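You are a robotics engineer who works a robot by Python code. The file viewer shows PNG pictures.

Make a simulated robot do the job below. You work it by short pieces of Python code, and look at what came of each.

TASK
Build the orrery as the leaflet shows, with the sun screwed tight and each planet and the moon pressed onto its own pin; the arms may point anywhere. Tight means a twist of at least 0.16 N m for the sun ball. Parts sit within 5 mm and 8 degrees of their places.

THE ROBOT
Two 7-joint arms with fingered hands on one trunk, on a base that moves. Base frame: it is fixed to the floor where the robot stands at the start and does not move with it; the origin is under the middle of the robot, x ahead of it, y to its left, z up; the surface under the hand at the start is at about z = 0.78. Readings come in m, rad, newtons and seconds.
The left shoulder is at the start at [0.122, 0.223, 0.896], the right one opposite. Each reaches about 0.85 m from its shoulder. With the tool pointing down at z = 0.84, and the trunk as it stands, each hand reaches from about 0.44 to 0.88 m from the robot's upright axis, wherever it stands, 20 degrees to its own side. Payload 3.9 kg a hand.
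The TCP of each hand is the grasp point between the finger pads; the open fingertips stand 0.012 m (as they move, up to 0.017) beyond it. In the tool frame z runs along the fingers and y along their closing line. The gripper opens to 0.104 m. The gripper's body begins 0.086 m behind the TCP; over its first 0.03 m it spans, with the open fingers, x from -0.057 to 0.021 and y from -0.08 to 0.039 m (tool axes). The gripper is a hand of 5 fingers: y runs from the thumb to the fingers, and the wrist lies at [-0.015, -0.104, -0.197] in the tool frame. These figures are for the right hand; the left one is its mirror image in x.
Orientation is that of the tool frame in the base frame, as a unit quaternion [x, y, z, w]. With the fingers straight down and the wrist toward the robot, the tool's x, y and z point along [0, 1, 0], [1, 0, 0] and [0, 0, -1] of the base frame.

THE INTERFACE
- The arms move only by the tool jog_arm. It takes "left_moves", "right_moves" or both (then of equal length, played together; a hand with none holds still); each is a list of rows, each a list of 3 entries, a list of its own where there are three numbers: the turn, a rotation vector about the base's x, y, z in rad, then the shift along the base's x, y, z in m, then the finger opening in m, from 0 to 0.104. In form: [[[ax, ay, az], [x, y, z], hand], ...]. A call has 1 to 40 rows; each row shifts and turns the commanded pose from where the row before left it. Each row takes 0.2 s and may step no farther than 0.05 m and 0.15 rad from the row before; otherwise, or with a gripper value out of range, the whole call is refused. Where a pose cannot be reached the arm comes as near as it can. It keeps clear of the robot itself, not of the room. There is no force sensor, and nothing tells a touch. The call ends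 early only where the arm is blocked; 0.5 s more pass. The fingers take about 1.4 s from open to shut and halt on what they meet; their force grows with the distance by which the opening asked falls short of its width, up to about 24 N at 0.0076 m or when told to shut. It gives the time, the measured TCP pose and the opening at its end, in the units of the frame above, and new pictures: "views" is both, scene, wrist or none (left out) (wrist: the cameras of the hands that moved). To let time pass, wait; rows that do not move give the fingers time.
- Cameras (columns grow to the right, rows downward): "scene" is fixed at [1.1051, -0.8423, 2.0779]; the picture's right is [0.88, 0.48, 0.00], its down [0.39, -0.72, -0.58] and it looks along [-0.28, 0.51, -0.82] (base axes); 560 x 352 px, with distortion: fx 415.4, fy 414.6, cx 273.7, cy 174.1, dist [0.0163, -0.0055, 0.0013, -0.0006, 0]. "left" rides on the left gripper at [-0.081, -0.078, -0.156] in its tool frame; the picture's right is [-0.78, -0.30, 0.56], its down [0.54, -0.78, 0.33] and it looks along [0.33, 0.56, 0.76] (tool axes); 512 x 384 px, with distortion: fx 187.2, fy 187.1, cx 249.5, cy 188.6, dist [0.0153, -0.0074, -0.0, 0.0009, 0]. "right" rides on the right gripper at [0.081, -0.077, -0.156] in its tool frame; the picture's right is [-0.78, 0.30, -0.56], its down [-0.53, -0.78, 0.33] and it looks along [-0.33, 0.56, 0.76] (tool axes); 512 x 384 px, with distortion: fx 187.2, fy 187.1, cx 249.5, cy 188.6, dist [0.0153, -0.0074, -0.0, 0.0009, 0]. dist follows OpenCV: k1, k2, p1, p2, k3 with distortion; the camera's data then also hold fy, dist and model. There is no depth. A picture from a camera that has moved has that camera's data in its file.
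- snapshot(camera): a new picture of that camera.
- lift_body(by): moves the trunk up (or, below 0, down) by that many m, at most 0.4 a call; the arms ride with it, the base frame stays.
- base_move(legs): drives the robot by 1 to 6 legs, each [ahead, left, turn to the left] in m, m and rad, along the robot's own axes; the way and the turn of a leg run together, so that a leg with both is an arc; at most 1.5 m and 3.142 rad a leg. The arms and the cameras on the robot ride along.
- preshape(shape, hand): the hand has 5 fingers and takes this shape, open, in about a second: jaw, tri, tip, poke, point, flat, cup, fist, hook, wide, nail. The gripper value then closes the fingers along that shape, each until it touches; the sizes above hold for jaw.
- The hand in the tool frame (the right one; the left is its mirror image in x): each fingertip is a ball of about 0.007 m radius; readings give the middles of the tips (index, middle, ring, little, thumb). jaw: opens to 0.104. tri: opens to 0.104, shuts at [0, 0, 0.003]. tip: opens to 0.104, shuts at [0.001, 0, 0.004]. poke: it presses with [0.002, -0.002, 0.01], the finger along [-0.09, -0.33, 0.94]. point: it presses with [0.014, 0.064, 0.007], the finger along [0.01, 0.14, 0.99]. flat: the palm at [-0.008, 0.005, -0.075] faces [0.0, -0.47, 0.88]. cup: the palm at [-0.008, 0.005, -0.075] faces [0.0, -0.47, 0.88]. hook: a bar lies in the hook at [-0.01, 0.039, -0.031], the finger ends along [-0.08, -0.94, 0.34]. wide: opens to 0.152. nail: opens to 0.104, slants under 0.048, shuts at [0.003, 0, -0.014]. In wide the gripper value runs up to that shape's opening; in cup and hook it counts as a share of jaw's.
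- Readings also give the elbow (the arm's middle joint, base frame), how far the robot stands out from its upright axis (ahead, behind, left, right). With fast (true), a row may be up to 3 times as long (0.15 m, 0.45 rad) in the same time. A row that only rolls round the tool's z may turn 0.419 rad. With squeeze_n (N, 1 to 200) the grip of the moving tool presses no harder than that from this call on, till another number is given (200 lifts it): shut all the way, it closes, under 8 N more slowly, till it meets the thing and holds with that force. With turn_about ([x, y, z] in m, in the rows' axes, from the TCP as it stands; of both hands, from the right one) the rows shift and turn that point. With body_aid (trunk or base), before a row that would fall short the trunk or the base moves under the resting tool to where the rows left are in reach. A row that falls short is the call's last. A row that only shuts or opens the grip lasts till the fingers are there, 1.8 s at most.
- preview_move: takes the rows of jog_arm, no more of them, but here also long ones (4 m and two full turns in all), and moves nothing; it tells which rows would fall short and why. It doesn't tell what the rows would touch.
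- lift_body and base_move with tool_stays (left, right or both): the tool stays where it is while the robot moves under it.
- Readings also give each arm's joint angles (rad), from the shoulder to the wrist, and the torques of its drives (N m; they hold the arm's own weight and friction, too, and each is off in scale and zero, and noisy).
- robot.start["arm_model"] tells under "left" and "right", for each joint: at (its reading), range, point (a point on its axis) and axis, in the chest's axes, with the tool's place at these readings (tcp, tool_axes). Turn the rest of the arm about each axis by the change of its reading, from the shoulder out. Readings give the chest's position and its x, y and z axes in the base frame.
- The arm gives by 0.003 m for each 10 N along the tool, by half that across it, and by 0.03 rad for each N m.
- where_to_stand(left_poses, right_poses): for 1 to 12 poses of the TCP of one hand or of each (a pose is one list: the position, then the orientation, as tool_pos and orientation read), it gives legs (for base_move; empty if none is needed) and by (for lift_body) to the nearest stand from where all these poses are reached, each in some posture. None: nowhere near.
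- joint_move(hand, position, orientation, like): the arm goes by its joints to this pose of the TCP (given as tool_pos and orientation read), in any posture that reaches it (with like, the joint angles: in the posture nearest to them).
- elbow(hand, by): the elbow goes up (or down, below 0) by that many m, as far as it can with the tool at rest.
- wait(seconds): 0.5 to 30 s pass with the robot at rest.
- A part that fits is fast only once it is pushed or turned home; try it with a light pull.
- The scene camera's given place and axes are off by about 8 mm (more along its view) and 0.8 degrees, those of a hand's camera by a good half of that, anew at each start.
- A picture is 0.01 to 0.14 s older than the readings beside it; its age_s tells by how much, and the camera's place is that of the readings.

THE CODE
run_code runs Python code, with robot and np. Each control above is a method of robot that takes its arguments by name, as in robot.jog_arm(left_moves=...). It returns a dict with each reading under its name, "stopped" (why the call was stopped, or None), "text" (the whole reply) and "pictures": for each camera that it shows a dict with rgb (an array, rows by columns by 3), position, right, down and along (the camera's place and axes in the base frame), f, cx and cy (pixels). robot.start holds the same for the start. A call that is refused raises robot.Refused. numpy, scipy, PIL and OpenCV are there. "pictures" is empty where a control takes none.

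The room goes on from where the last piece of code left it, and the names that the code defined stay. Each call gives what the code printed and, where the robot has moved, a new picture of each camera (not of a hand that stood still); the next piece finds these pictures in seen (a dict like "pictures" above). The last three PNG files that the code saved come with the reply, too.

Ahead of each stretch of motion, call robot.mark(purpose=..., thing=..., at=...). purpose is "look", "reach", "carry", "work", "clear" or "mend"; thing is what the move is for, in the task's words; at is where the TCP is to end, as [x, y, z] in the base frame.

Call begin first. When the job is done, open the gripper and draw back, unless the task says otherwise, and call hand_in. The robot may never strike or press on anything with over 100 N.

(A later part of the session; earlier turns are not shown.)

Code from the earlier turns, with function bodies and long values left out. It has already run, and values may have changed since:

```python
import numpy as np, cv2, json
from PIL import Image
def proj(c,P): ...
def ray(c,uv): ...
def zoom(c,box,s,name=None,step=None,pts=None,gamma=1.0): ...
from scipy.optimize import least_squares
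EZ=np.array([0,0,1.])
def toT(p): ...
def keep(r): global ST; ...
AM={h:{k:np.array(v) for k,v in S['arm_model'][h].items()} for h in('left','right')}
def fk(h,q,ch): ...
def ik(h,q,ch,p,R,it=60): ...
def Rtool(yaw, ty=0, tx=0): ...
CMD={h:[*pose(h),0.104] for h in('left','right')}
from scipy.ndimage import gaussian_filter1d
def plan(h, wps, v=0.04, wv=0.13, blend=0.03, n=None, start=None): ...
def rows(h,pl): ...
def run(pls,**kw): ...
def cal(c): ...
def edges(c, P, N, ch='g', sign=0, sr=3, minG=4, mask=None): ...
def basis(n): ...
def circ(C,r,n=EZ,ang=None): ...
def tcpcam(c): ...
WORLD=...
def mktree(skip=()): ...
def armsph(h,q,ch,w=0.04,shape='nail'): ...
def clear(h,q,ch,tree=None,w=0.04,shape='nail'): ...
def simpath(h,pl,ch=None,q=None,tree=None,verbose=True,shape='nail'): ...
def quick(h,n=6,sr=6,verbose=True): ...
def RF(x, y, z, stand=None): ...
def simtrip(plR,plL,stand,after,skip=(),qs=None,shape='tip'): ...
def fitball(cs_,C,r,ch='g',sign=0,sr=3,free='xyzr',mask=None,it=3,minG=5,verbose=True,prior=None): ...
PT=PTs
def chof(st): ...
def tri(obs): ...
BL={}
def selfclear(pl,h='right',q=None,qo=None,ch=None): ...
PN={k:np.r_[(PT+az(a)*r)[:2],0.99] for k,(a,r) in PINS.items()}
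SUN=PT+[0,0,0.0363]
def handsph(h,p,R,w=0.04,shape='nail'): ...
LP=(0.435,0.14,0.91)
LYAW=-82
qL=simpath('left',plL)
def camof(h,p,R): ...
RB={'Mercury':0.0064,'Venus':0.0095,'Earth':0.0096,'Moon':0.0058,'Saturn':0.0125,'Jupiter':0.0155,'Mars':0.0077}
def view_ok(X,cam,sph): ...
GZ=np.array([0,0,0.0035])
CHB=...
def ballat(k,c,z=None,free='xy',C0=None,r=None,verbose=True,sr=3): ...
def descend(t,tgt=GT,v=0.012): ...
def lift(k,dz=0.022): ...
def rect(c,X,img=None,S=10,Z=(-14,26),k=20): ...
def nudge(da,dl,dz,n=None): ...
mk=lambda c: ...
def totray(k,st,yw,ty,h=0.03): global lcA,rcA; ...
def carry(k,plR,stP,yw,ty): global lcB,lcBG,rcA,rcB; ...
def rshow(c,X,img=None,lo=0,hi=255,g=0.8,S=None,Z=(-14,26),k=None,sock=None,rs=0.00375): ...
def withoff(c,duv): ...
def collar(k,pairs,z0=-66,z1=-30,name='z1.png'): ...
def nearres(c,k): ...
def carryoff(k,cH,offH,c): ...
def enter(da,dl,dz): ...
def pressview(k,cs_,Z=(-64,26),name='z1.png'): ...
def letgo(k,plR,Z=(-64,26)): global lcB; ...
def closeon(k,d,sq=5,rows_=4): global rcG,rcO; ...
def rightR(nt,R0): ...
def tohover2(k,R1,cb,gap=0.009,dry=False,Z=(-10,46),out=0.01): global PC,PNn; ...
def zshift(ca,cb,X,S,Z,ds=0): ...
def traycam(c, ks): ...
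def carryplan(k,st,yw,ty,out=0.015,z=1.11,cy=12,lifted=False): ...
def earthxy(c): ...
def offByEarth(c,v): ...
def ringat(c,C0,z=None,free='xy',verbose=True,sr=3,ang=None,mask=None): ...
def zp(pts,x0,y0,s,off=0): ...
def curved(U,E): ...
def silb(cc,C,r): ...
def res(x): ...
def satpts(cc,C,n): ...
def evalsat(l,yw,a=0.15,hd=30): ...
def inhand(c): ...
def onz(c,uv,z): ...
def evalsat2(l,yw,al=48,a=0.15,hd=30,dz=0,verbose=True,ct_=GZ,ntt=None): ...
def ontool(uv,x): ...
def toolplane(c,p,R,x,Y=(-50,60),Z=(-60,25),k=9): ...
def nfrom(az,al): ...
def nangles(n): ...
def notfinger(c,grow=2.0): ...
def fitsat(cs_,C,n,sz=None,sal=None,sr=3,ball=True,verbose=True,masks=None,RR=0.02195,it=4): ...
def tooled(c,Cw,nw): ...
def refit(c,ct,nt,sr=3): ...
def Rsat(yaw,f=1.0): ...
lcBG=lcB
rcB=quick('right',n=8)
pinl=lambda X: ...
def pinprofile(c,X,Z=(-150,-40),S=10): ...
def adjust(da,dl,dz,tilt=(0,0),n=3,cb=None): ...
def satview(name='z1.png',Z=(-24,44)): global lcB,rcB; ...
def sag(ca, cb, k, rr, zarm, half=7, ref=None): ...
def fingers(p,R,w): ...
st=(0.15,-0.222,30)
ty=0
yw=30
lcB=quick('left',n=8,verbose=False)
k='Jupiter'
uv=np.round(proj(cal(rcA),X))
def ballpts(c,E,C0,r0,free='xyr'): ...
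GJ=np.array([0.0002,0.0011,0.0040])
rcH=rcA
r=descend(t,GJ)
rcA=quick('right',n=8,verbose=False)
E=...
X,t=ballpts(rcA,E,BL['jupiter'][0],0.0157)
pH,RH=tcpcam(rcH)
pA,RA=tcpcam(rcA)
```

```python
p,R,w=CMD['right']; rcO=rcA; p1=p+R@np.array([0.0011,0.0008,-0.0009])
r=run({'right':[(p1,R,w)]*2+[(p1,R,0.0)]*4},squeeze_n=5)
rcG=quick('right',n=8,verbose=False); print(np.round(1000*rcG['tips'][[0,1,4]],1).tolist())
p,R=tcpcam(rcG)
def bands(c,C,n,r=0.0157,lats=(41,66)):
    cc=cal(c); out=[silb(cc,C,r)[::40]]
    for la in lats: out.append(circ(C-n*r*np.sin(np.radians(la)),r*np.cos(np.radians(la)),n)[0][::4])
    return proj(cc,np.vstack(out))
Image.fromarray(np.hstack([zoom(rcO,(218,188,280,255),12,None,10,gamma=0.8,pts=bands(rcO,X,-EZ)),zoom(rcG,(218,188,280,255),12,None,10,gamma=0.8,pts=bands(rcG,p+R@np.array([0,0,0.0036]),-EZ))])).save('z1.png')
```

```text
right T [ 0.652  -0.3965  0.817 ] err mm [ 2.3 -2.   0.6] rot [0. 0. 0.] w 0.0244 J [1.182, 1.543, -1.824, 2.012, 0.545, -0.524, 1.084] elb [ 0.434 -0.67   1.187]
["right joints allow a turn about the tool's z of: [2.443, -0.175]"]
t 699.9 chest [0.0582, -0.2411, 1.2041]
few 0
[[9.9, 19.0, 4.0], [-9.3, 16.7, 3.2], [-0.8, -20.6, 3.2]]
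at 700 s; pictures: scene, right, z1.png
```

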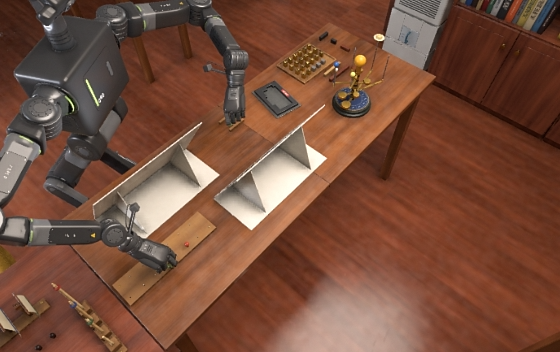

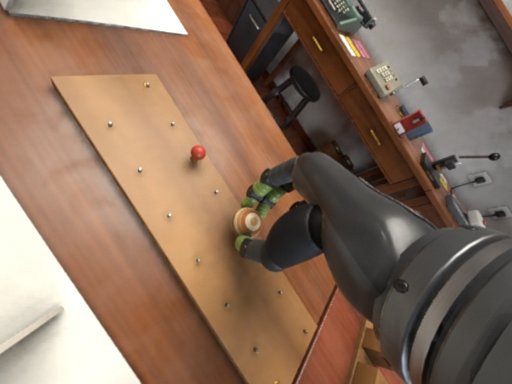

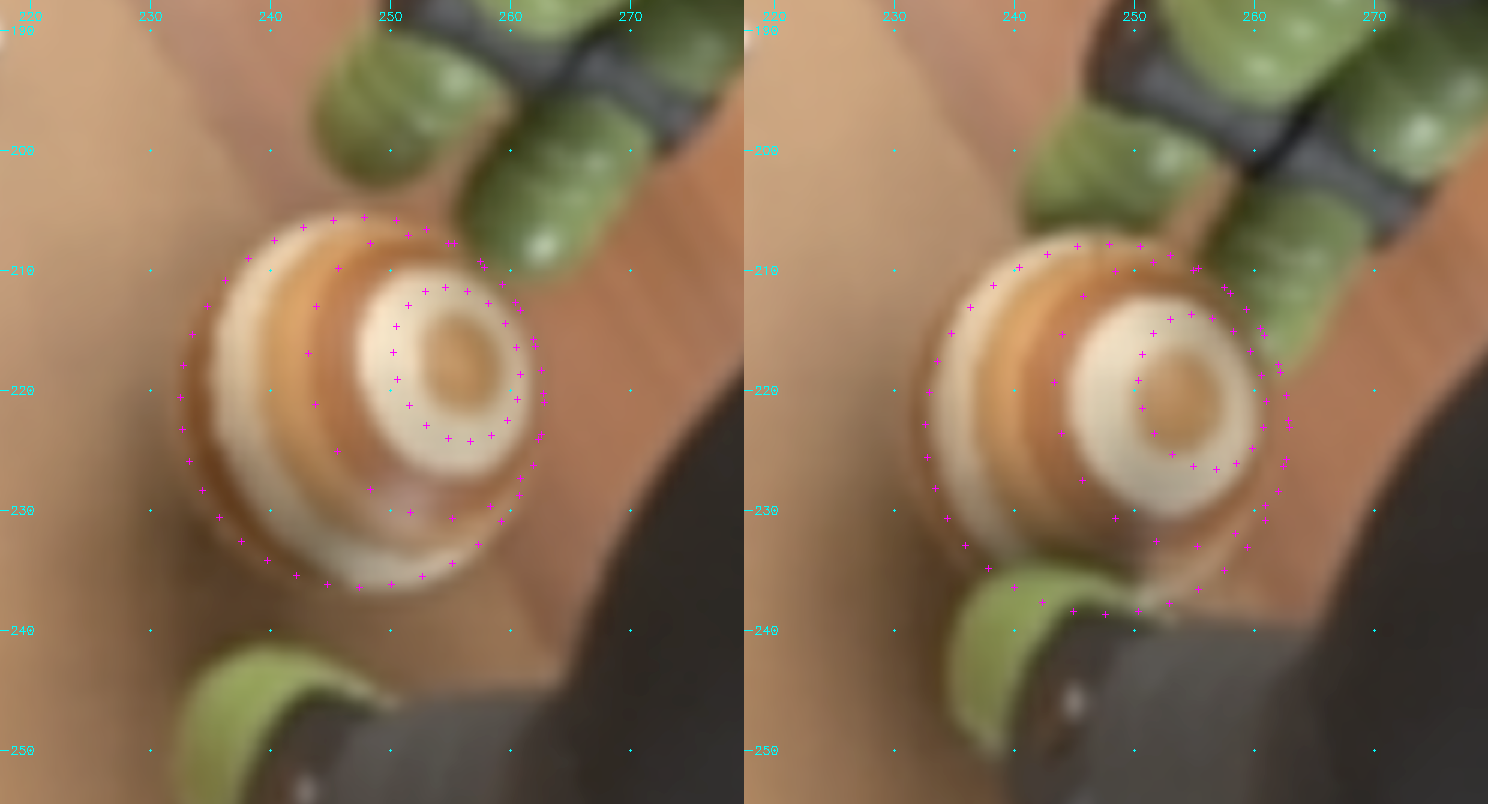

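```python
def fitbands(c,C,n,lats,free,r=0.0157,verbose=True,E0=None):
    # band edges: (latitude, sign of the blue step going outward from the pole); E0: outline points
    cc=cal(c); e1,e2,_=basis(n); x=np.r_[C,0,0,[l for l,_ in lats]]; nf=lambda x:(lambda v:v/np.linalg.norm(v))(n+x[3]*e1+x[4]*e2); mk=notfinger(c,1.5)
    def rp(x,i):
        nn=nf(x); a=e1-nn*(nn@e1); a/=np.linalg.norm(a); b=np.cross(nn,a); an=np.radians(np.arange(0,360,6)); N=np.cos(an)[:,None]*a+np.sin(an)[:,None]*b; la=np.radians(x[5+i])
        S=N*np.cos(la)-nn*np.sin(la); return x[:3]+r*S,N*np.sin(la)+nn*np.cos(la),S
    d0=np.linalg.norm(C-cc['position'])
    for t in range(4):
        D=[]
        for i,(l,sg) in enumerate(lats):
            P,N,S=rp(x,i); E,nn,ok=edges(c,P,N,(0,0,1),sg,2.5 if t==0 else 1.2,5,mk); v=cc['position']-P; ok&=(S*v).sum(1)/np.linalg.norm(v,axis=1)>0.4; D.append((E,nn,ok))
        def f(y):
            z=x.copy(); z[free]=y; out=[(((proj(cc,rp(z,i)[0])-E)*nn).sum(1))[ok] for i,(E,nn,ok) in enumerate(D)]+[[(np.linalg.norm(z[:3]-cc['position'])-d0)*1e4]]
            if E0 is not None: Dr=ray(cc,E0); w=z[:3]-cc['position']; out.append(1000*(np.linalg.norm(w-(Dr@w)[:,None]*Dr,axis=1)-r))
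            return np.concatenate(out)
        o=least_squares(f,x[free],loss='soft_l1',f_scale=0.3,x_scale=np.array([0.001]*3+[0.03]*2+[2]*len(lats))[free]); x[free]=o.x
    p,R=tcpcam(c); print('tool',np.round(1000*(x[:3]-p)@R,1),'n tool deg',np.round(np.degrees((nf(x)@R)[:2]),1),'lats',np.round(x[5:],1),[int(d[2].sum()) for d in D],'med %.2f'%np.median(np.abs(o.fun)))
    return x[:3],nf(x),[(l,sg) for l,(_,sg) in zip(x[5:],lats)]
_,_,LAT=fitbands(rcO,X,-EZ,[(76,1),(56,-1),(11,1)],[5,6,7])
_=fitbands(rcO,X,-EZ,LAT,[0,1,2,3,4])
p,R=tcpcam(rcG); Cj,nj,_=fitbands(rcG,p+R@np.array([0.0008,0.0003,0.0034]),R@np.array([-0.1,0.03,0.994]),LAT,[0,1,2,3,4]); ct,nt=tooled(rcG,Cj,nj)
WORLD.pop('jupiter',None); OT=mktree()
stP=(0.15,0.49,30); YW=80
robot.mark(purpose='carry',thing=k,at=[float(x) for x in PN[k]+[0,0,RB[k]]-Rtool(YW)@GZ])
lift(k,0.018)
rcA=quick('right',n=8,verbose=False); print(rcA['w'],np.round(1000*rcA['tips'][[0,1,4]],1).tolist())
p,R=tcpcam(rcA); Cj,nj,_=fitbands(rcA,p+R@ct,R@nt,LAT,[0,1,2,3,4]); ct,nt=tooled(rcA,Cj,nj)
Image.fromarray(np.hstack([zoom(rcG,(218,188,280,255),12,None,10,gamma=0.8),zoom(rcA,(218,188,280,255),12,None,10,gamma=0.8,pts=bands(rcA,Cj,nj,lats=[l for l,_ in LAT[:2]]))])).save('z1.png')
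```

```text
tool [1.3 1.7 2.8] n tool deg [-0. -0.] lats [74.5 56.2 23.4] [60, 44, 24] med 0.19
tool [1.5 1.3 3.1] n tool deg [ 1.  -1.2] lats [74.5 56.2 23.4] [60, 42, 24] med 0.10
tool [ 1.5 -0.2  4. ] n tool deg [-2.4  7.3] lats [74.5 56.2 23.4] [60, 56, 21] med 0.09
right T [ 0.6527 -0.3943  0.8355] err mm [3.1 0.1 1.1] rot [0. 0. 0.] w 0.024 J [1.204, 1.573, -1.791, 2.049, 0.63, -0.557, 1.005] elb [ 0.427 -0.677  1.192]
["right joints allow a turn about the tool's z of: [2.269, -0.175]"]
t 701.4 chest [0.0583, -0.2411, 1.2041]
few 0
0.024 [[9.9, 19.0, 4.0], [-9.3, 16.7, 3.2], [-0.8, -20.6, 3.2]]
tool [ 1.5 -0.   3.9] n tool deg [-3.4  6.9] lats [74.5 56.2 23.4] [60, 60, 19] med 0.10
at 701 s; pictures: scene, right, z1.png
```

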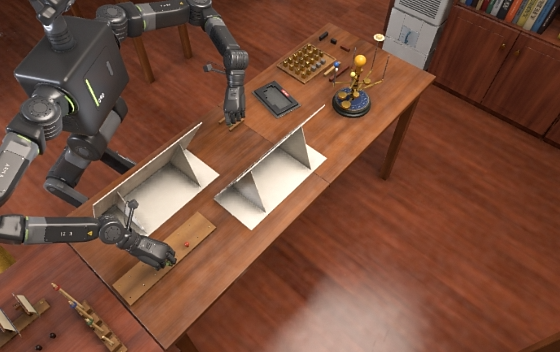

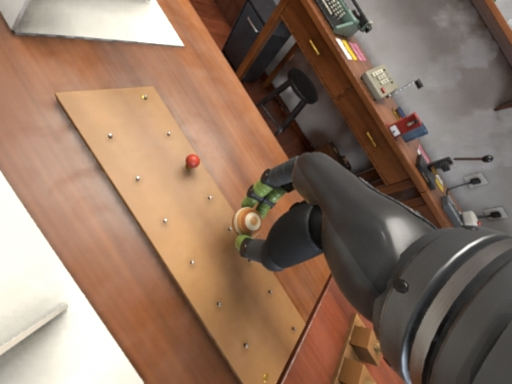

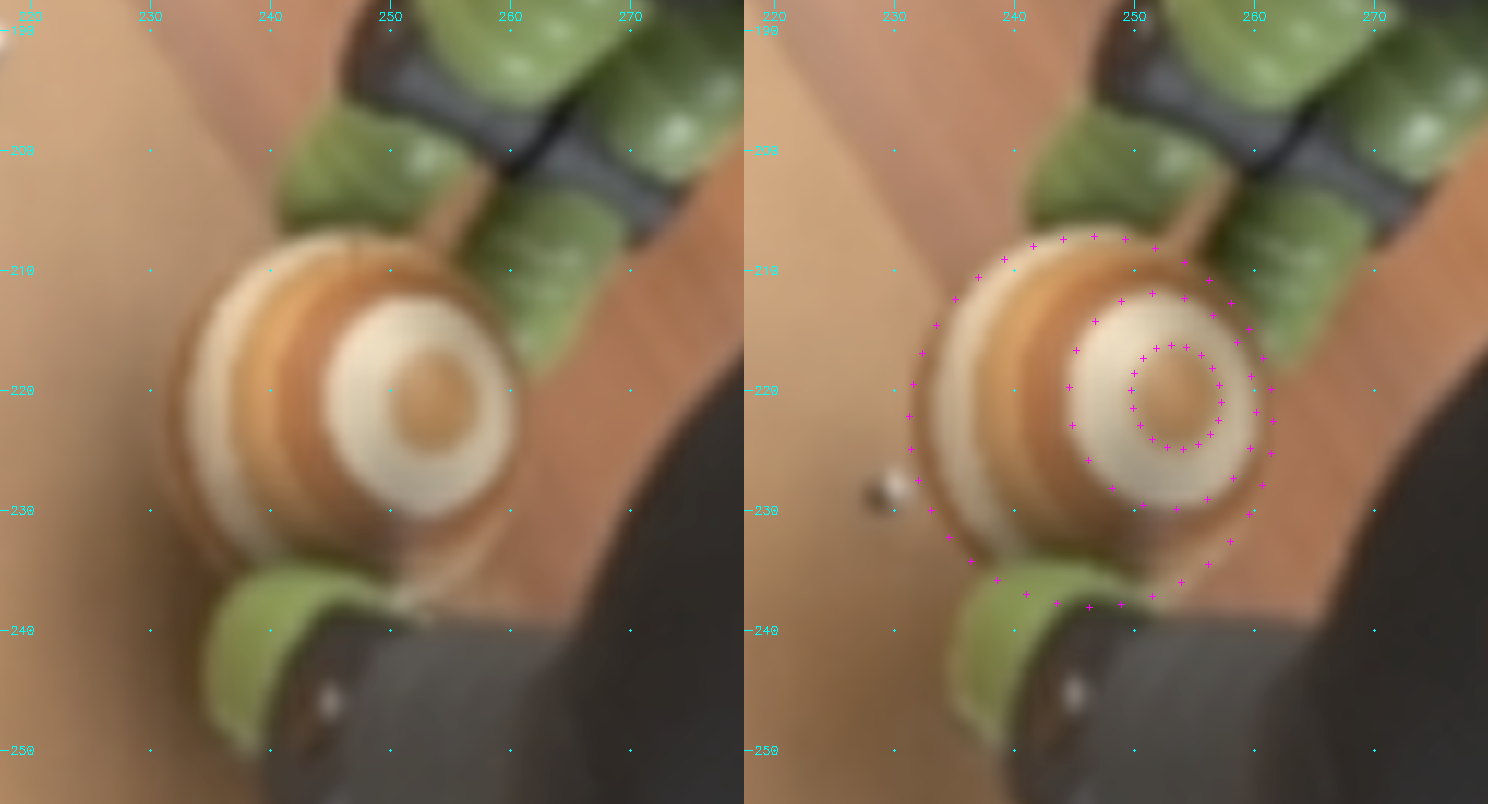

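```python
nt=np.array([np.radians(-3.8),np.radians(7.6),1]); nt/=np.linalg.norm(nt)
def evalb(k,l,yw,a=0.15,hd=30,w=0.042):
    st=(a,l,hd); ch=chof(st); cL=camof('left',RF(*LP,st),Rtool(LYAW+hd)); X=PN[k]
    R=rightR(nt,Rtool(yw)); p=X+[0,0,RB[k]]-R@ct; cR=camof('right',p+[0,0,0.009],R)
    q=np.array(ST['right_joint angles']); p0,R0,_,_=fk('right',q,ch)
    for pp,RR,w_ in plan('right',[(np.r_[p0[:2],1.1],None,0.02),(p+[0,0,0.1],R,0.02),(p,R,0.02)],start=(p0,R0,0.02)): q,e=ik('right',q,ch,pp,RR,30)
    lo,hi=AM['right']['range'].T; mm=np.minimum(q-lo,hi-q); tr=mktree(('pin'+k,))
    cl={kk:int(v*1000) for kk,v in clear('right',q,ch,tr,w,'tri').items() if v<0.07}
    So=armsph('left',qL,ch,0.03,'nail'); Sr=armsph('right',q,ch,0.03,'tri'); sc=min((np.linalg.norm(P[:,None]-P2[None],axis=2).min()-r1-r2,k1,k2) for k1,(P,r1) in Sr.items() for k2,(P2,r2) in So.items())
    f=lambda c:(lambda d:(np.degrees(np.arctan2(d[1],d[0]))%360,np.degrees(np.arcsin(d[2]/np.linalg.norm(d)))))(toT(c['position']-X))
    H=handsph('right',p+[0,0,0.009],R,2*RB[k]-0.004,'tri'); H.pop('cam',None); H['sat']=(WORLD['bSaturn'],0.001); H['sun']=(SUN[None],0.0217)
    print('l',l,'yaw',yw,'ik %.4f lim %.2f j%d'%(e,mm.min(),mm.argmin()+1),cl,'self %d'%(sc[0]*1000),'L %.0f %.0f'%f(cL),np.round(proj(cL,X)),'R %.0f %.0f'%f(cR),'visL %.1f'%(1000*view_ok(X+[0,0,0.003],cL,H)),'visR %.1f'%(1000*view_ok(X-[0,0,0.05],cR,H)),np.round(q,2))
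for l in (0.47,0.50):
    for yw_ in (75,90,100,110): evalb(k,l,yw_)
```

```text
l 0.47 yaw 75 ik 0.0000 lim 0.68 j2 {'tips': 56} self 194 L 168 13 [112. 147.] R 204 66 visL 11.0 visR 15.6 [ 1.5   0.28 -1.33  0.95  1.5  -1.19 -0.14]
l 0.47 yaw 90 ik 0.0000 lim 0.62 j2 {'tips': 49} self 188 L 168 13 [112. 147.] R 219 66 visL 11.0 visR 15.6 [ 1.5   0.21 -1.3   0.77  1.64 -1.27 -0.52]
l 0.47 yaw 100 ik 0.0000 lim 0.55 j2 {'tips': 44} self 183 L 168 13 [112. 147.] R 229 66 visL 11.0 visR 15.6 [ 1.52  0.14 -1.29  0.61  1.71 -1.34 -0.78]
l 0.47 yaw 110 ik 0.0000 lim 0.31 j4 {'tips': 40} self 177 L 168 13 [112. 147.] R 239 66 visL 11.0 visR 15.6 [ 1.55  0.02 -1.29  0.35  1.77 -1.45 -1.08]
l 0.5 yaw 75 ik 0.0000 lim 0.79 j2 {'tips': 56} self 204 L 163 13 [120. 131.] R 204 66 visL 7.1 visR 15.6 [ 1.48  0.39 -1.33  1.08  1.51 -1.2  -0.11]
l 0.5 yaw 90 ik 0.0000 lim 0.73 j2 {'tips': 49} self 198 L 163 13 [120. 131.] R 219 66 visL 7.1 visR 15.6 [ 1.49  0.33 -1.31  0.93  1.64 -1.27 -0.48]
l 0.5 yaw 100 ik 0.0000 lim 0.67 j6 {'tips': 44} self 192 L 163 13 [120. 131.] R 229 66 visL 7.1 visR 15.6 [ 1.5   0.28 -1.3   0.81  1.72 -1.34 -0.72]
l 0.5 yaw 110 ik 0.0000 lim 0.58 j6 {'tips': 40} self 185 L 163 13 [120. 131.] R 239 66 visL 7.1 visR 15.6 [ 1.52  0.2  -1.29  0.65  1.78 -1.43 -0.96]
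at 701 s; pictures: none, as the robot has not moved
```

```python
stP=(0.15,0.485,30); YW=90
plR=carryplan(k,stP,YW,0,out=0.0,cy=18,lifted=True)
rp=robot.preview_move(right_moves=rows('right',plR)); print(rp['text'].split('\n')[0]); assert 'every row is in reach' in rp['text']; selfclear(plR)
R1=rightR(nt,Rtool(YW)); hv=PN[k]+[0,0,0.009+0.0072+RB[k]]-R1@ct
_=simtrip(plR,None,stP,{'right':[(hv+[0,0,0.03],R1,None),(hv-[0,0,0.02],None,None)]},skip=('pinJupiter',),shape='tri')
for q in plR: print(np.round(toT(q[0]),3),end=' ')
```

```text
every row is in reach
self (0.229, 'tips', 'body', array([0.7 , 0.03, 1.11]))
sim right 19 err 0.0001 lim 0.40(j4) fore:40 wrist:38 tips:52 roll:66 cam:41 [ 1.65  0.37 -1.3   1.01  1.72 -1.25 -0.42] [ 0.575 -0.333  1.227]
drive right tips:73 curl:88 tcp [0.715 0.735 1.11 ]
drive left curl:69 body:74 tcp [0.458 0.827 0.912]
sim right 5 err 0.0002 lim 0.68(j2) tips:49 [ 1.51  0.28 -1.37  0.86  1.7  -1.24 -0.5 ] [0.587 0.401 1.184]
[ 0.652 -0.394  0.852] [ 0.658 -0.394  0.884] [ 0.667 -0.394  0.922] [ 0.673 -0.394  0.959] [ 0.675 -0.394  0.998] [ 0.675 -0.394  1.037] [ 0.675 -0.392  1.073] [ 0.676 -0.369  1.09 ] [ 0.679 -0.332  1.093] [ 0.681 -0.293  1.095] [ 0.684 -0.254  1.097] [ 0.686 -0.216  1.098] [ 0.689 -0.177  1.1  ] [ 0.691 -0.138  1.102] [ 0.694 -0.1    1.104] [ 0.696 -0.061  1.106] [ 0.698 -0.023  1.108] [0.701 0.01  1.109] [0.702 0.028 1.11 ]
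at 701 s; pictures: scene
```

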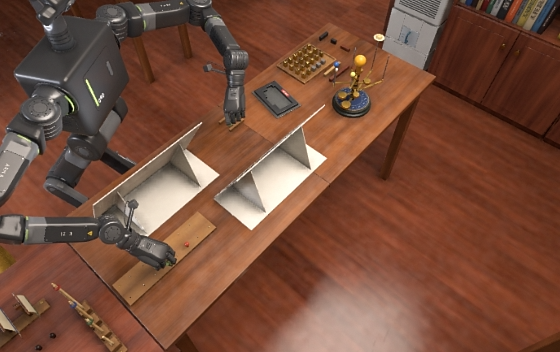

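```python
carry(k,plR,stP,YW,0)
p,R=tcpcam(rcB); Cj,nj,_=fitbands(rcB,p+R@ct,R@nt,LAT,[0,1,2,3,4])
```

```text
right T [0.7033 0.0285 1.1102] err mm [1.6 0.8 0.2] rot [-0.004 -0.001  0.001] w 0.0239 J [1.693, 0.379, -1.37, 1.014, 1.778, -1.23, -0.424] elb [ 0.575 -0.336  1.236]
["right joints allow a turn about the tool's z of: [2.443, -0.524]"]
t 706.6 chest [0.0584, -0.24, 1.2003]
tips [[9.9, 19.0, 4.0], [-9.3, 16.7, 3.2], [-0.8, -20.6, 3.2]]
leg [0.359 0.599 0.016] now [0.1546 0.4885 0.    ] hd 29.4 None
left [0.4673 0.8261 0.9106] err [ 6.2 -2.6  0.6] [-0.006  0.001 -0.005] 0.03
right [0.7237 0.7312 1.1099] err [ 1.5 -1.4 -0.1] [-0.004  0.002 -0.   ] 0.0239
t 710.9 chest [0.2433, 0.4368, 1.2019]
loc 27 med 0.09 [-0.1  0.1 -1.6 -1.9 -0.4 -3.3]
loc 31 med 0.15 [ 1.3  0.2  0.9  1.8  0.5 -1.3]
tips [[9.9, 19.0, 4.0], [-9.3, 16.7, 3.2], [-0.8, -20.6, 3.2]]
tool [1.3 0.2 3.7] n tool deg [-3.3  7.5] lats [74.5 56.2 23.4] [60, 60, 19] med 0.10
at 711 s; pictures: scene, right, left, z1.png, z2.png
```

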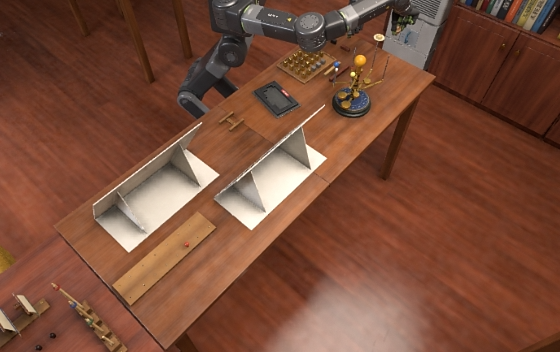

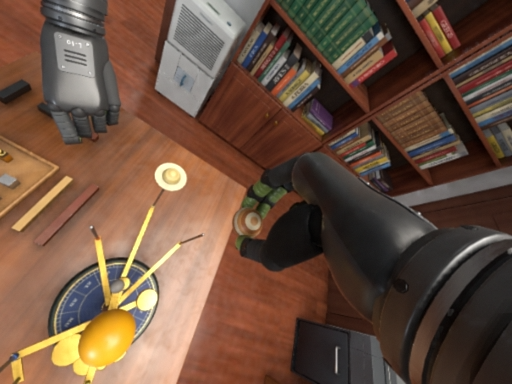

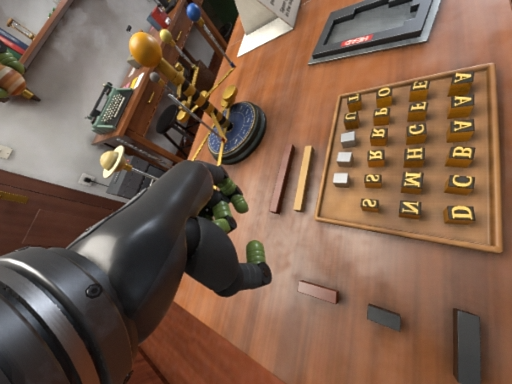

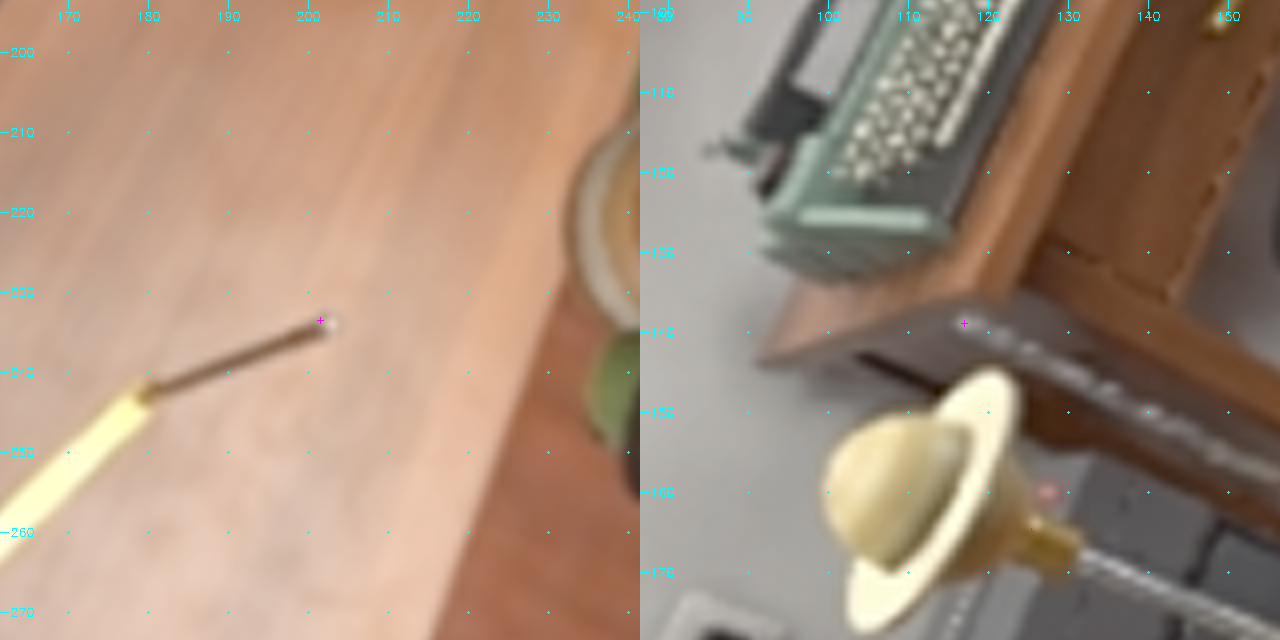

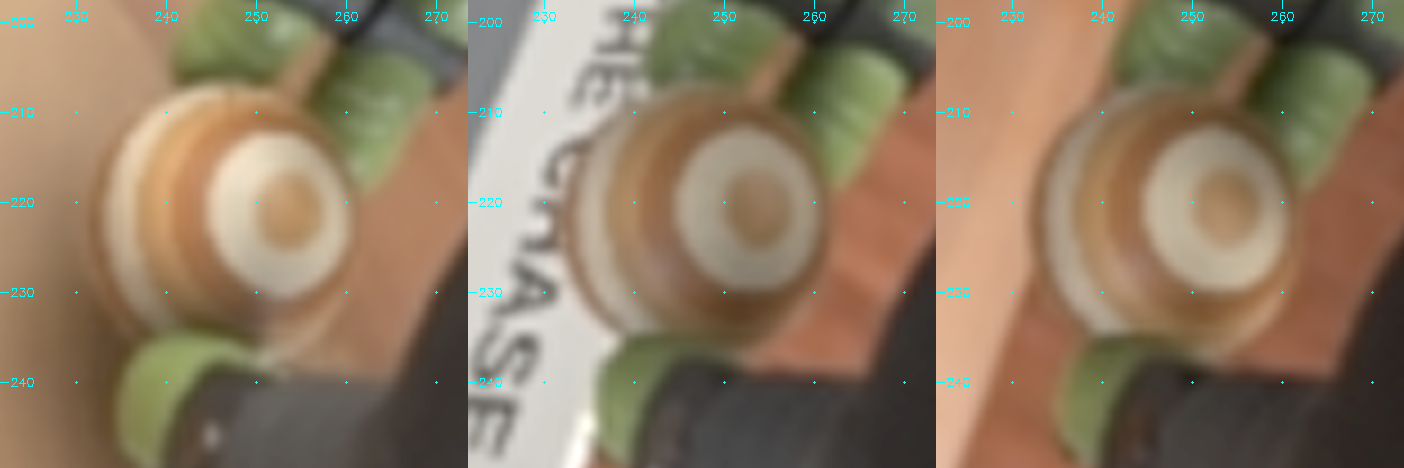

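```python
Xn,rs=tri([(rcB,np.array([202.6,234.0])),(lcB,np.array([116.9,138.6]))]); print(toT(Xn),rs,np.round(1000*toT(Xn-PN[k]),1))
PN[k]=PN[k]+np.r_[(Xn-PN[k])[:2],0]*0.6
ct=np.array([0.0014,0.0001,0.0038]); R1=rightR(nt,Rtool(YW)); hv=PN[k]+[0,0,0.009+0.0072+RB[k]]-R1@ct
pl=plan('right',[(hv+[0,0,0.03],R1,None),(hv,None,None)],v=0.025)
ext=pl+[(hv-[0,0,0.025],R1,0.042)]; simpath('right',ext,tree=mktree(('pinJupiter',)),shape='tri')
rp=robot.preview_move(right_moves=rows('right',ext)); assert 'every row is in reach' in rp['text']
r=run({'right':pl}); assert not r['stopped']; print('tq',ST['right_joint torques'])
def jupview(name='z1.png',Z=(-24,52)):
    global rcB,lcB
    rcB=quick('right',n=8,verbose=False); lcB=quick('left',n=8,verbose=False); X=PN['Jupiter']; p,R=tcpcam(rcB)
    print('tips',np.round(1000*rcB['tips'][[0,1,4]],1).tolist(),'ball-pin',np.round(1000*toT(p+R@ct-X),1),'n',np.round(np.degrees(toT(R@nt)[:2]),1))
    o,s,z,e,d=pinprofile(rcB,X,Z=(-100,-20),S=10); out=[]
    for z0 in (-100,-75,-50):
        m=(z>=z0)&(z<z0+25); pr=o[m].mean(0).sum(1); g=np.gradient(gaussian_filter1d(pr,1)); ii=np.abs(s)<7; out.append(round(float(s[ii][g[ii].argmin()]+s[ii][g[ii].argmax()])/2,2))
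    Cs_,ns_,_=fitbands(rcB,p+R@ct,R@nt,LAT,[0,1,2,3,4])
    print('R: pin lateral',out,'ball centre lateral %.2f'%(1000*(Cs_-X)@e),'n lat %.1f'%np.degrees(ns_@e),'e',np.round(toT(e),2),'eL',np.round(toT(rect(lcB,X,S=1,Z=(0,1))[3]),2))
    Image.fromarray(np.hstack([rshow(lcB,X,None,10,200,S=24,Z=Z,k=12),cv2.resize(rshow(rcB,X,None,10,240,S=22,Z=(-110,70),k=6),(550,(Z[1]-Z[0])*12+1))])).save(name)
jupview()
```

```text
[0.7164 0.7349 0.9841] [array([-0.21,  0.2 ]), array([-0.23,  0.16])] [ 1.6 -0.4  0.3]
sim right 7 err 0.0001 lim 0.69(j2) tips:49 [ 1.54  0.29 -1.44  0.88  1.76 -1.2  -0.5 ] [0.591 0.398 1.188]
right T [0.7184 0.736  1.0182] err mm [ 1.   0.5 -1.2] rot [0.003 0.001 0.   ] w 0.0239 J [1.567, 0.284, -1.4, 0.885, 1.737, -1.246, -0.478] elb [0.591 0.395 1.195]
["right joints allow a turn about the tool's z of: [2.269, -0.349]"]
t 712.7 chest [0.2432, 0.4365, 1.2019]
tq [26.44, 0.79, 7.58, 1.57, 0.31, 0.38, 0.05]
tips [[9.9, 19.0, 4.0], [-9.3, 16.7, 3.2], [-0.8, -20.6, 3.2]] ball-pin [-1.2  0.7 30.3] n [0.1 0.1]
tool [1.3 0.2 3.7] n tool deg [-3.5  7.8] lats [74.5 56.2 23.4] [60, 60, 20] med 0.10
R: pin lateral [-0.2, -0.1, 0.0] ball centre lateral -1.38 n lat -0.3 e [ 0.62 -0.79  0.  ] eL [-0.27 -0.96  0.  ]
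at 713 s; pictures: scene, right, z1.png
```

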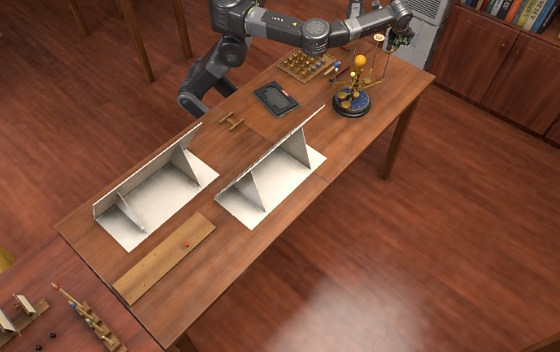

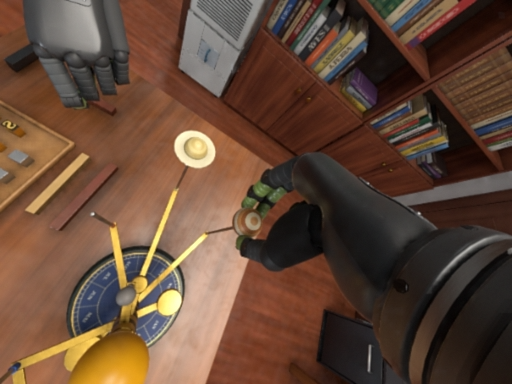

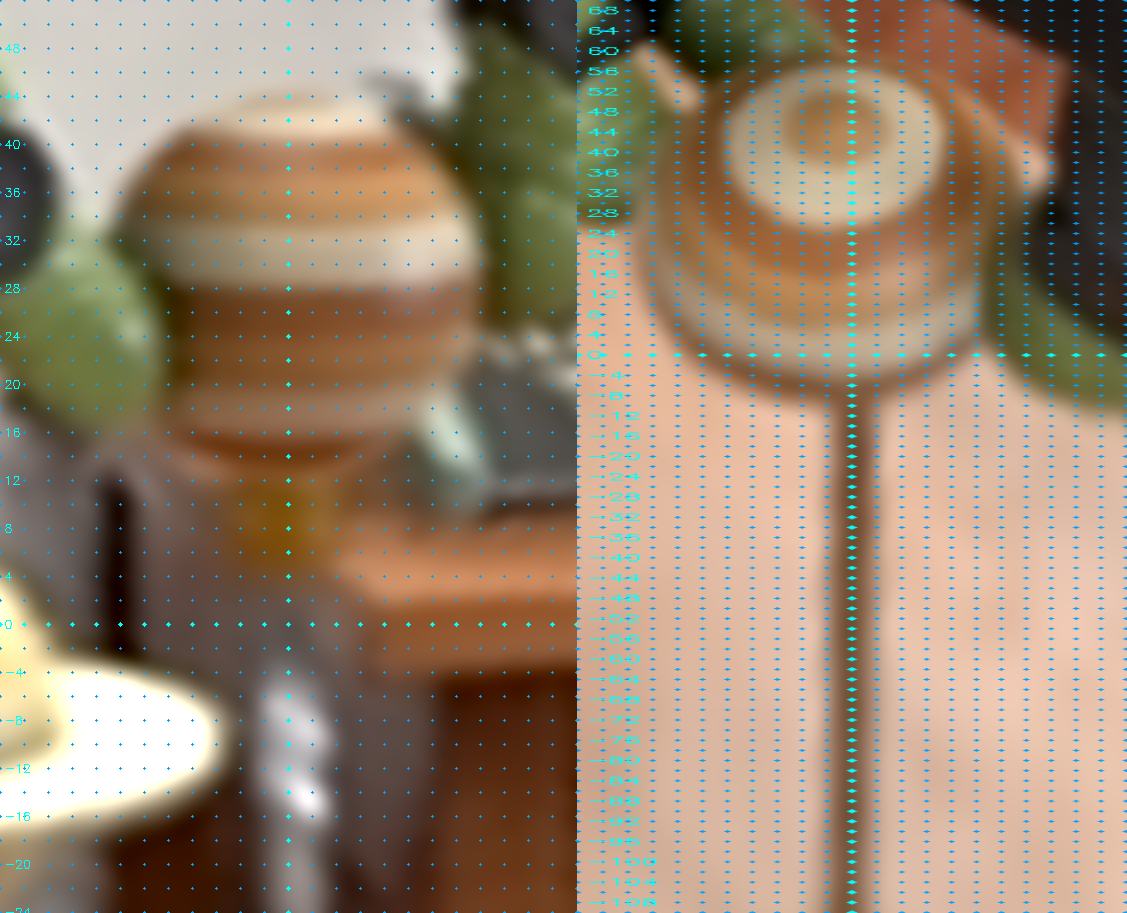

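```python
X=PN[k]
def chroma(c): f=c['rgbf']; return (f[...,0]-f[...,2])/(f[...,0]+f[...,2]+10)
def yel(c): f=c['rgbf']; return (f[...,1]-f[...,2])/(f[...,1]+f[...,2]+10)
Image.fromarray(np.hstack([rshow(lcBG,X,None,30,190,S=12,Z=(-30,20),k=14),rshow(lcB,X,None,30,190,S=12,Z=(-30,20),k=14),rshow(lcB,X,yel(lcB),0,0.7,1,S=12,Z=(-30,20),k=14)])).save('z1.png')
o,s,z,e,d=rect(lcB,X,yel(lcB),10,(5,12),k=5); pr=o.mean(0); w_=np.clip(pr-(pr.max()+np.percentile(pr,15))/2,0,None)>0; print('socket',s[w_].min(),s[w_].max())
for c in (lcBG,lcB):
    o,s,z,e,d=rect(c,X,None,10,(-40,-4),k=5); pr=o[...,2].mean(0); w_=pr>(pr.max()+np.percentile(pr,15))/2; print('pin',s[w_].min(),s[w_].max())
```

```text
socket -4.2 3.0
pin -10.0 2.4
pin -1.4 2.8
at 713 s; pictures: z1.png
```

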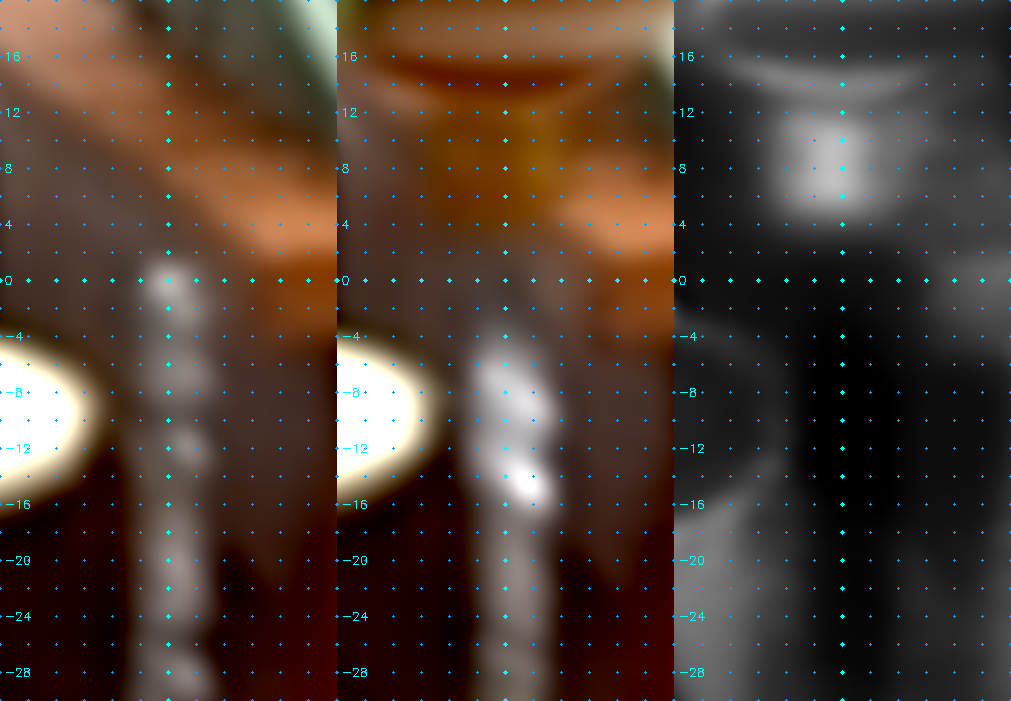

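```python
nudge(0.7,-1.15,-1.8); jupview()
def sockL():
    o,s,z,e,d=rect(lcB,PN[k],None,10,(-40,-4),k=5); pr=o[...,2].mean(0); w_=(pr>(pr.max()+np.percentile(pr,15))/2)&(np.abs(s)<5); print('pin L',s[w_].min(),s[w_].max())
    Image.fromarray(np.hstack([rshow(lcB,PN[k],None,30,190,S=12,Z=(-30,20),k=14),rshow(lcB,PN[k],yel(lcB),0,0.7,1,S=12,Z=(-30,20),k=14)])).save('z2.png')
sockL()
```

```text
right T [0.7199 0.7343 1.0163] err mm [ 1.7  0.  -1.3] rot [0.003 0.001 0.   ] w 0.0239 J [1.566, 0.293, -1.398, 0.892, 1.737, -1.246, -0.478] elb [0.593 0.396 1.194]
["right joints allow a turn about the tool's z of: [2.269, -0.349]"]
t 713.3 chest [0.2432, 0.4365, 1.2019]
tq [25.45, 0.73, 7.83, 1.35, 0.28, 0.41, 0.04]
tips [[9.9, 19.0, 4.0], [-9.3, 16.7, 3.2], [-0.8, -20.6, 3.2]] ball-pin [-0.6 -2.  30.1] n [0.1 0.3]
tool [1.3 0.3 3.7] n tool deg [-3.5  7.9] lats [74.5 56.2 23.4] [60, 60, 20] med 0.10
R: pin lateral [-0.1, 0.2, 0.4] ball centre lateral 1.10 n lat -0.6 e [ 0.64 -0.76  0.  ] eL [-0.27 -0.96  0.  ]
pin L -1.4 2.6
at 713 s; pictures: scene, z1.png, z2.png
```

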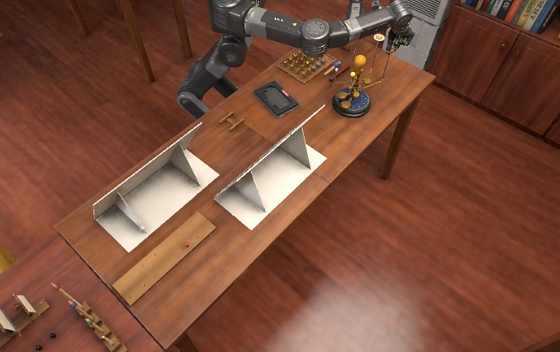

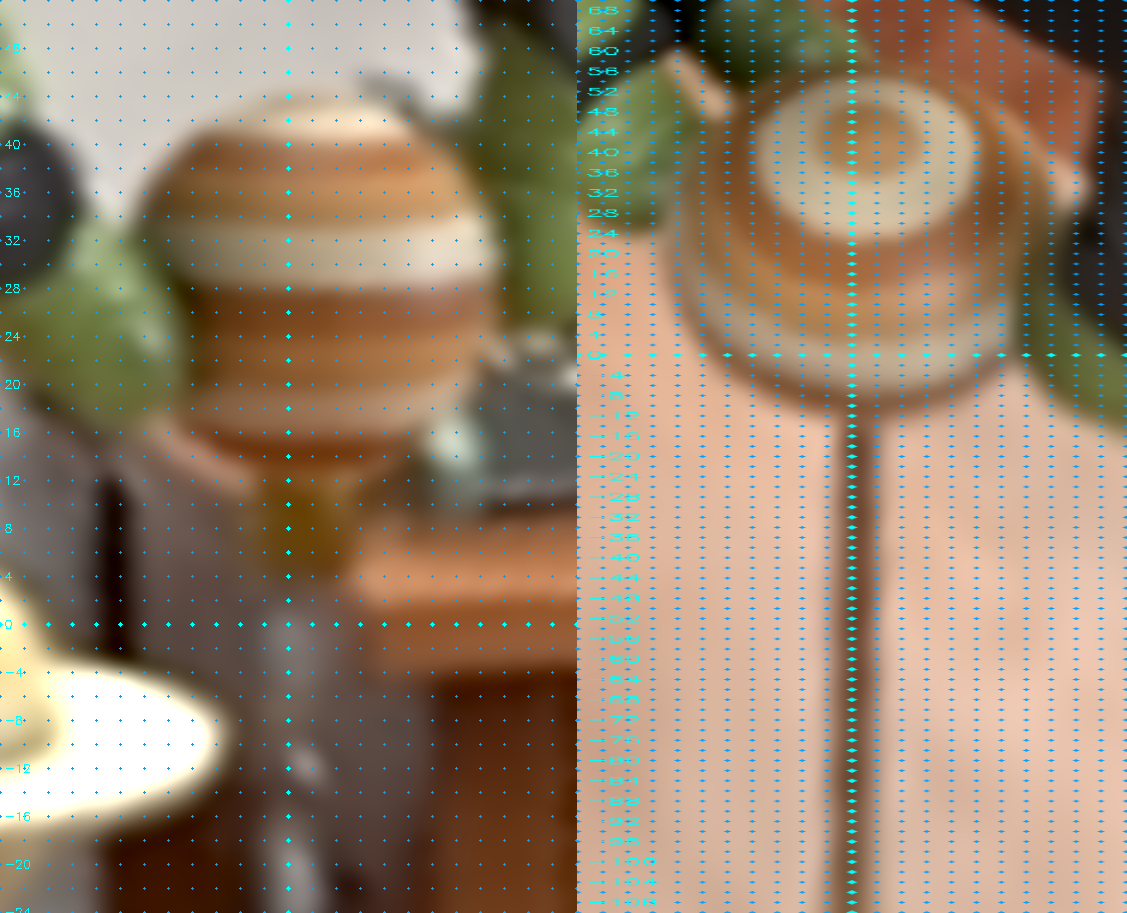

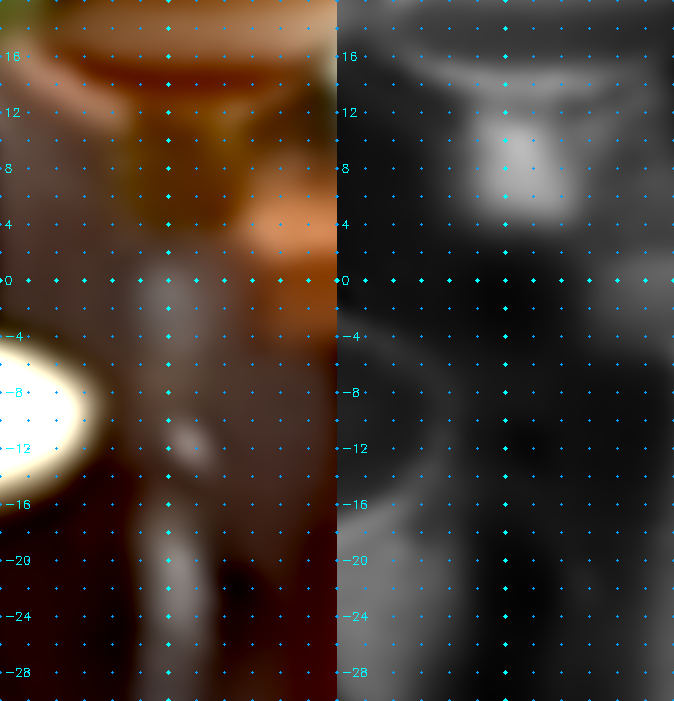

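```python
lcH=lcB
enter(0.1,0.55,8.0); jupview(); sockL()
zJ=0.836
print([ (rr,np.round(proj(cal(lcB),np.r_[(PT+(PN[k]-PT)/np.linalg.norm((PN[k]-PT)[:2])*rr)[:2],zJ]),1)) for rr in (0.06,0.1,0.13)])
print('sag',sag(lcH,lcB,k,0.11,zJ,half=5))
Image.fromarray(np.hstack([zoom(c,(170,90,270,180),7,None,10,gamma=0.8) for c in (lcH,lcB)])).save('z3.png')
```

```text
right T [0.7203 0.7356 1.0087] err mm [ 2.   0.7 -0.9] rot [0.003 0.001 0.   ] w 0.0239 J [1.548, 0.284, -1.412, 0.878, 1.74, -1.225, -0.492] elb [0.589 0.398 1.194]
["right joints allow a turn about the tool's z of: [2.269, -0.349]"]
t 714.8 chest [0.242, 0.4362, 1.2049]
tq [26.67, 0.36, 7.42, 1.29, 0.31, 0.39, 0.1]
tips [[9.9, 19.0, 4.0], [-9.3, 16.7, 3.2], [-0.8, -20.6, 3.2]] ball-pin [ 0.3 -0.7 21.9] n [-0.   0.2]
tool [1.3 0.2 3.7] n tool deg [-3.4  7.3] lats [74.5 56.2 23.4] [60, 60, 21] med 0.09
R: pin lateral [-0.2, 0.0, 0.2] ball centre lateral 0.75 n lat -0.3 e [ 0.64 -0.77  0.  ] eL [-0.27 -0.96  0.  ]
pin L -1.6 2.4
[(0.06, array([208.1, 144. ])), (0.1, array([198.9, 159.4])), (0.13, array([192. , 170.9]))]
sag (-0.06, array([-0.07, -0.15]))
at 715 s; pictures: scene, right, z1.png, z2.png, z3.png
```

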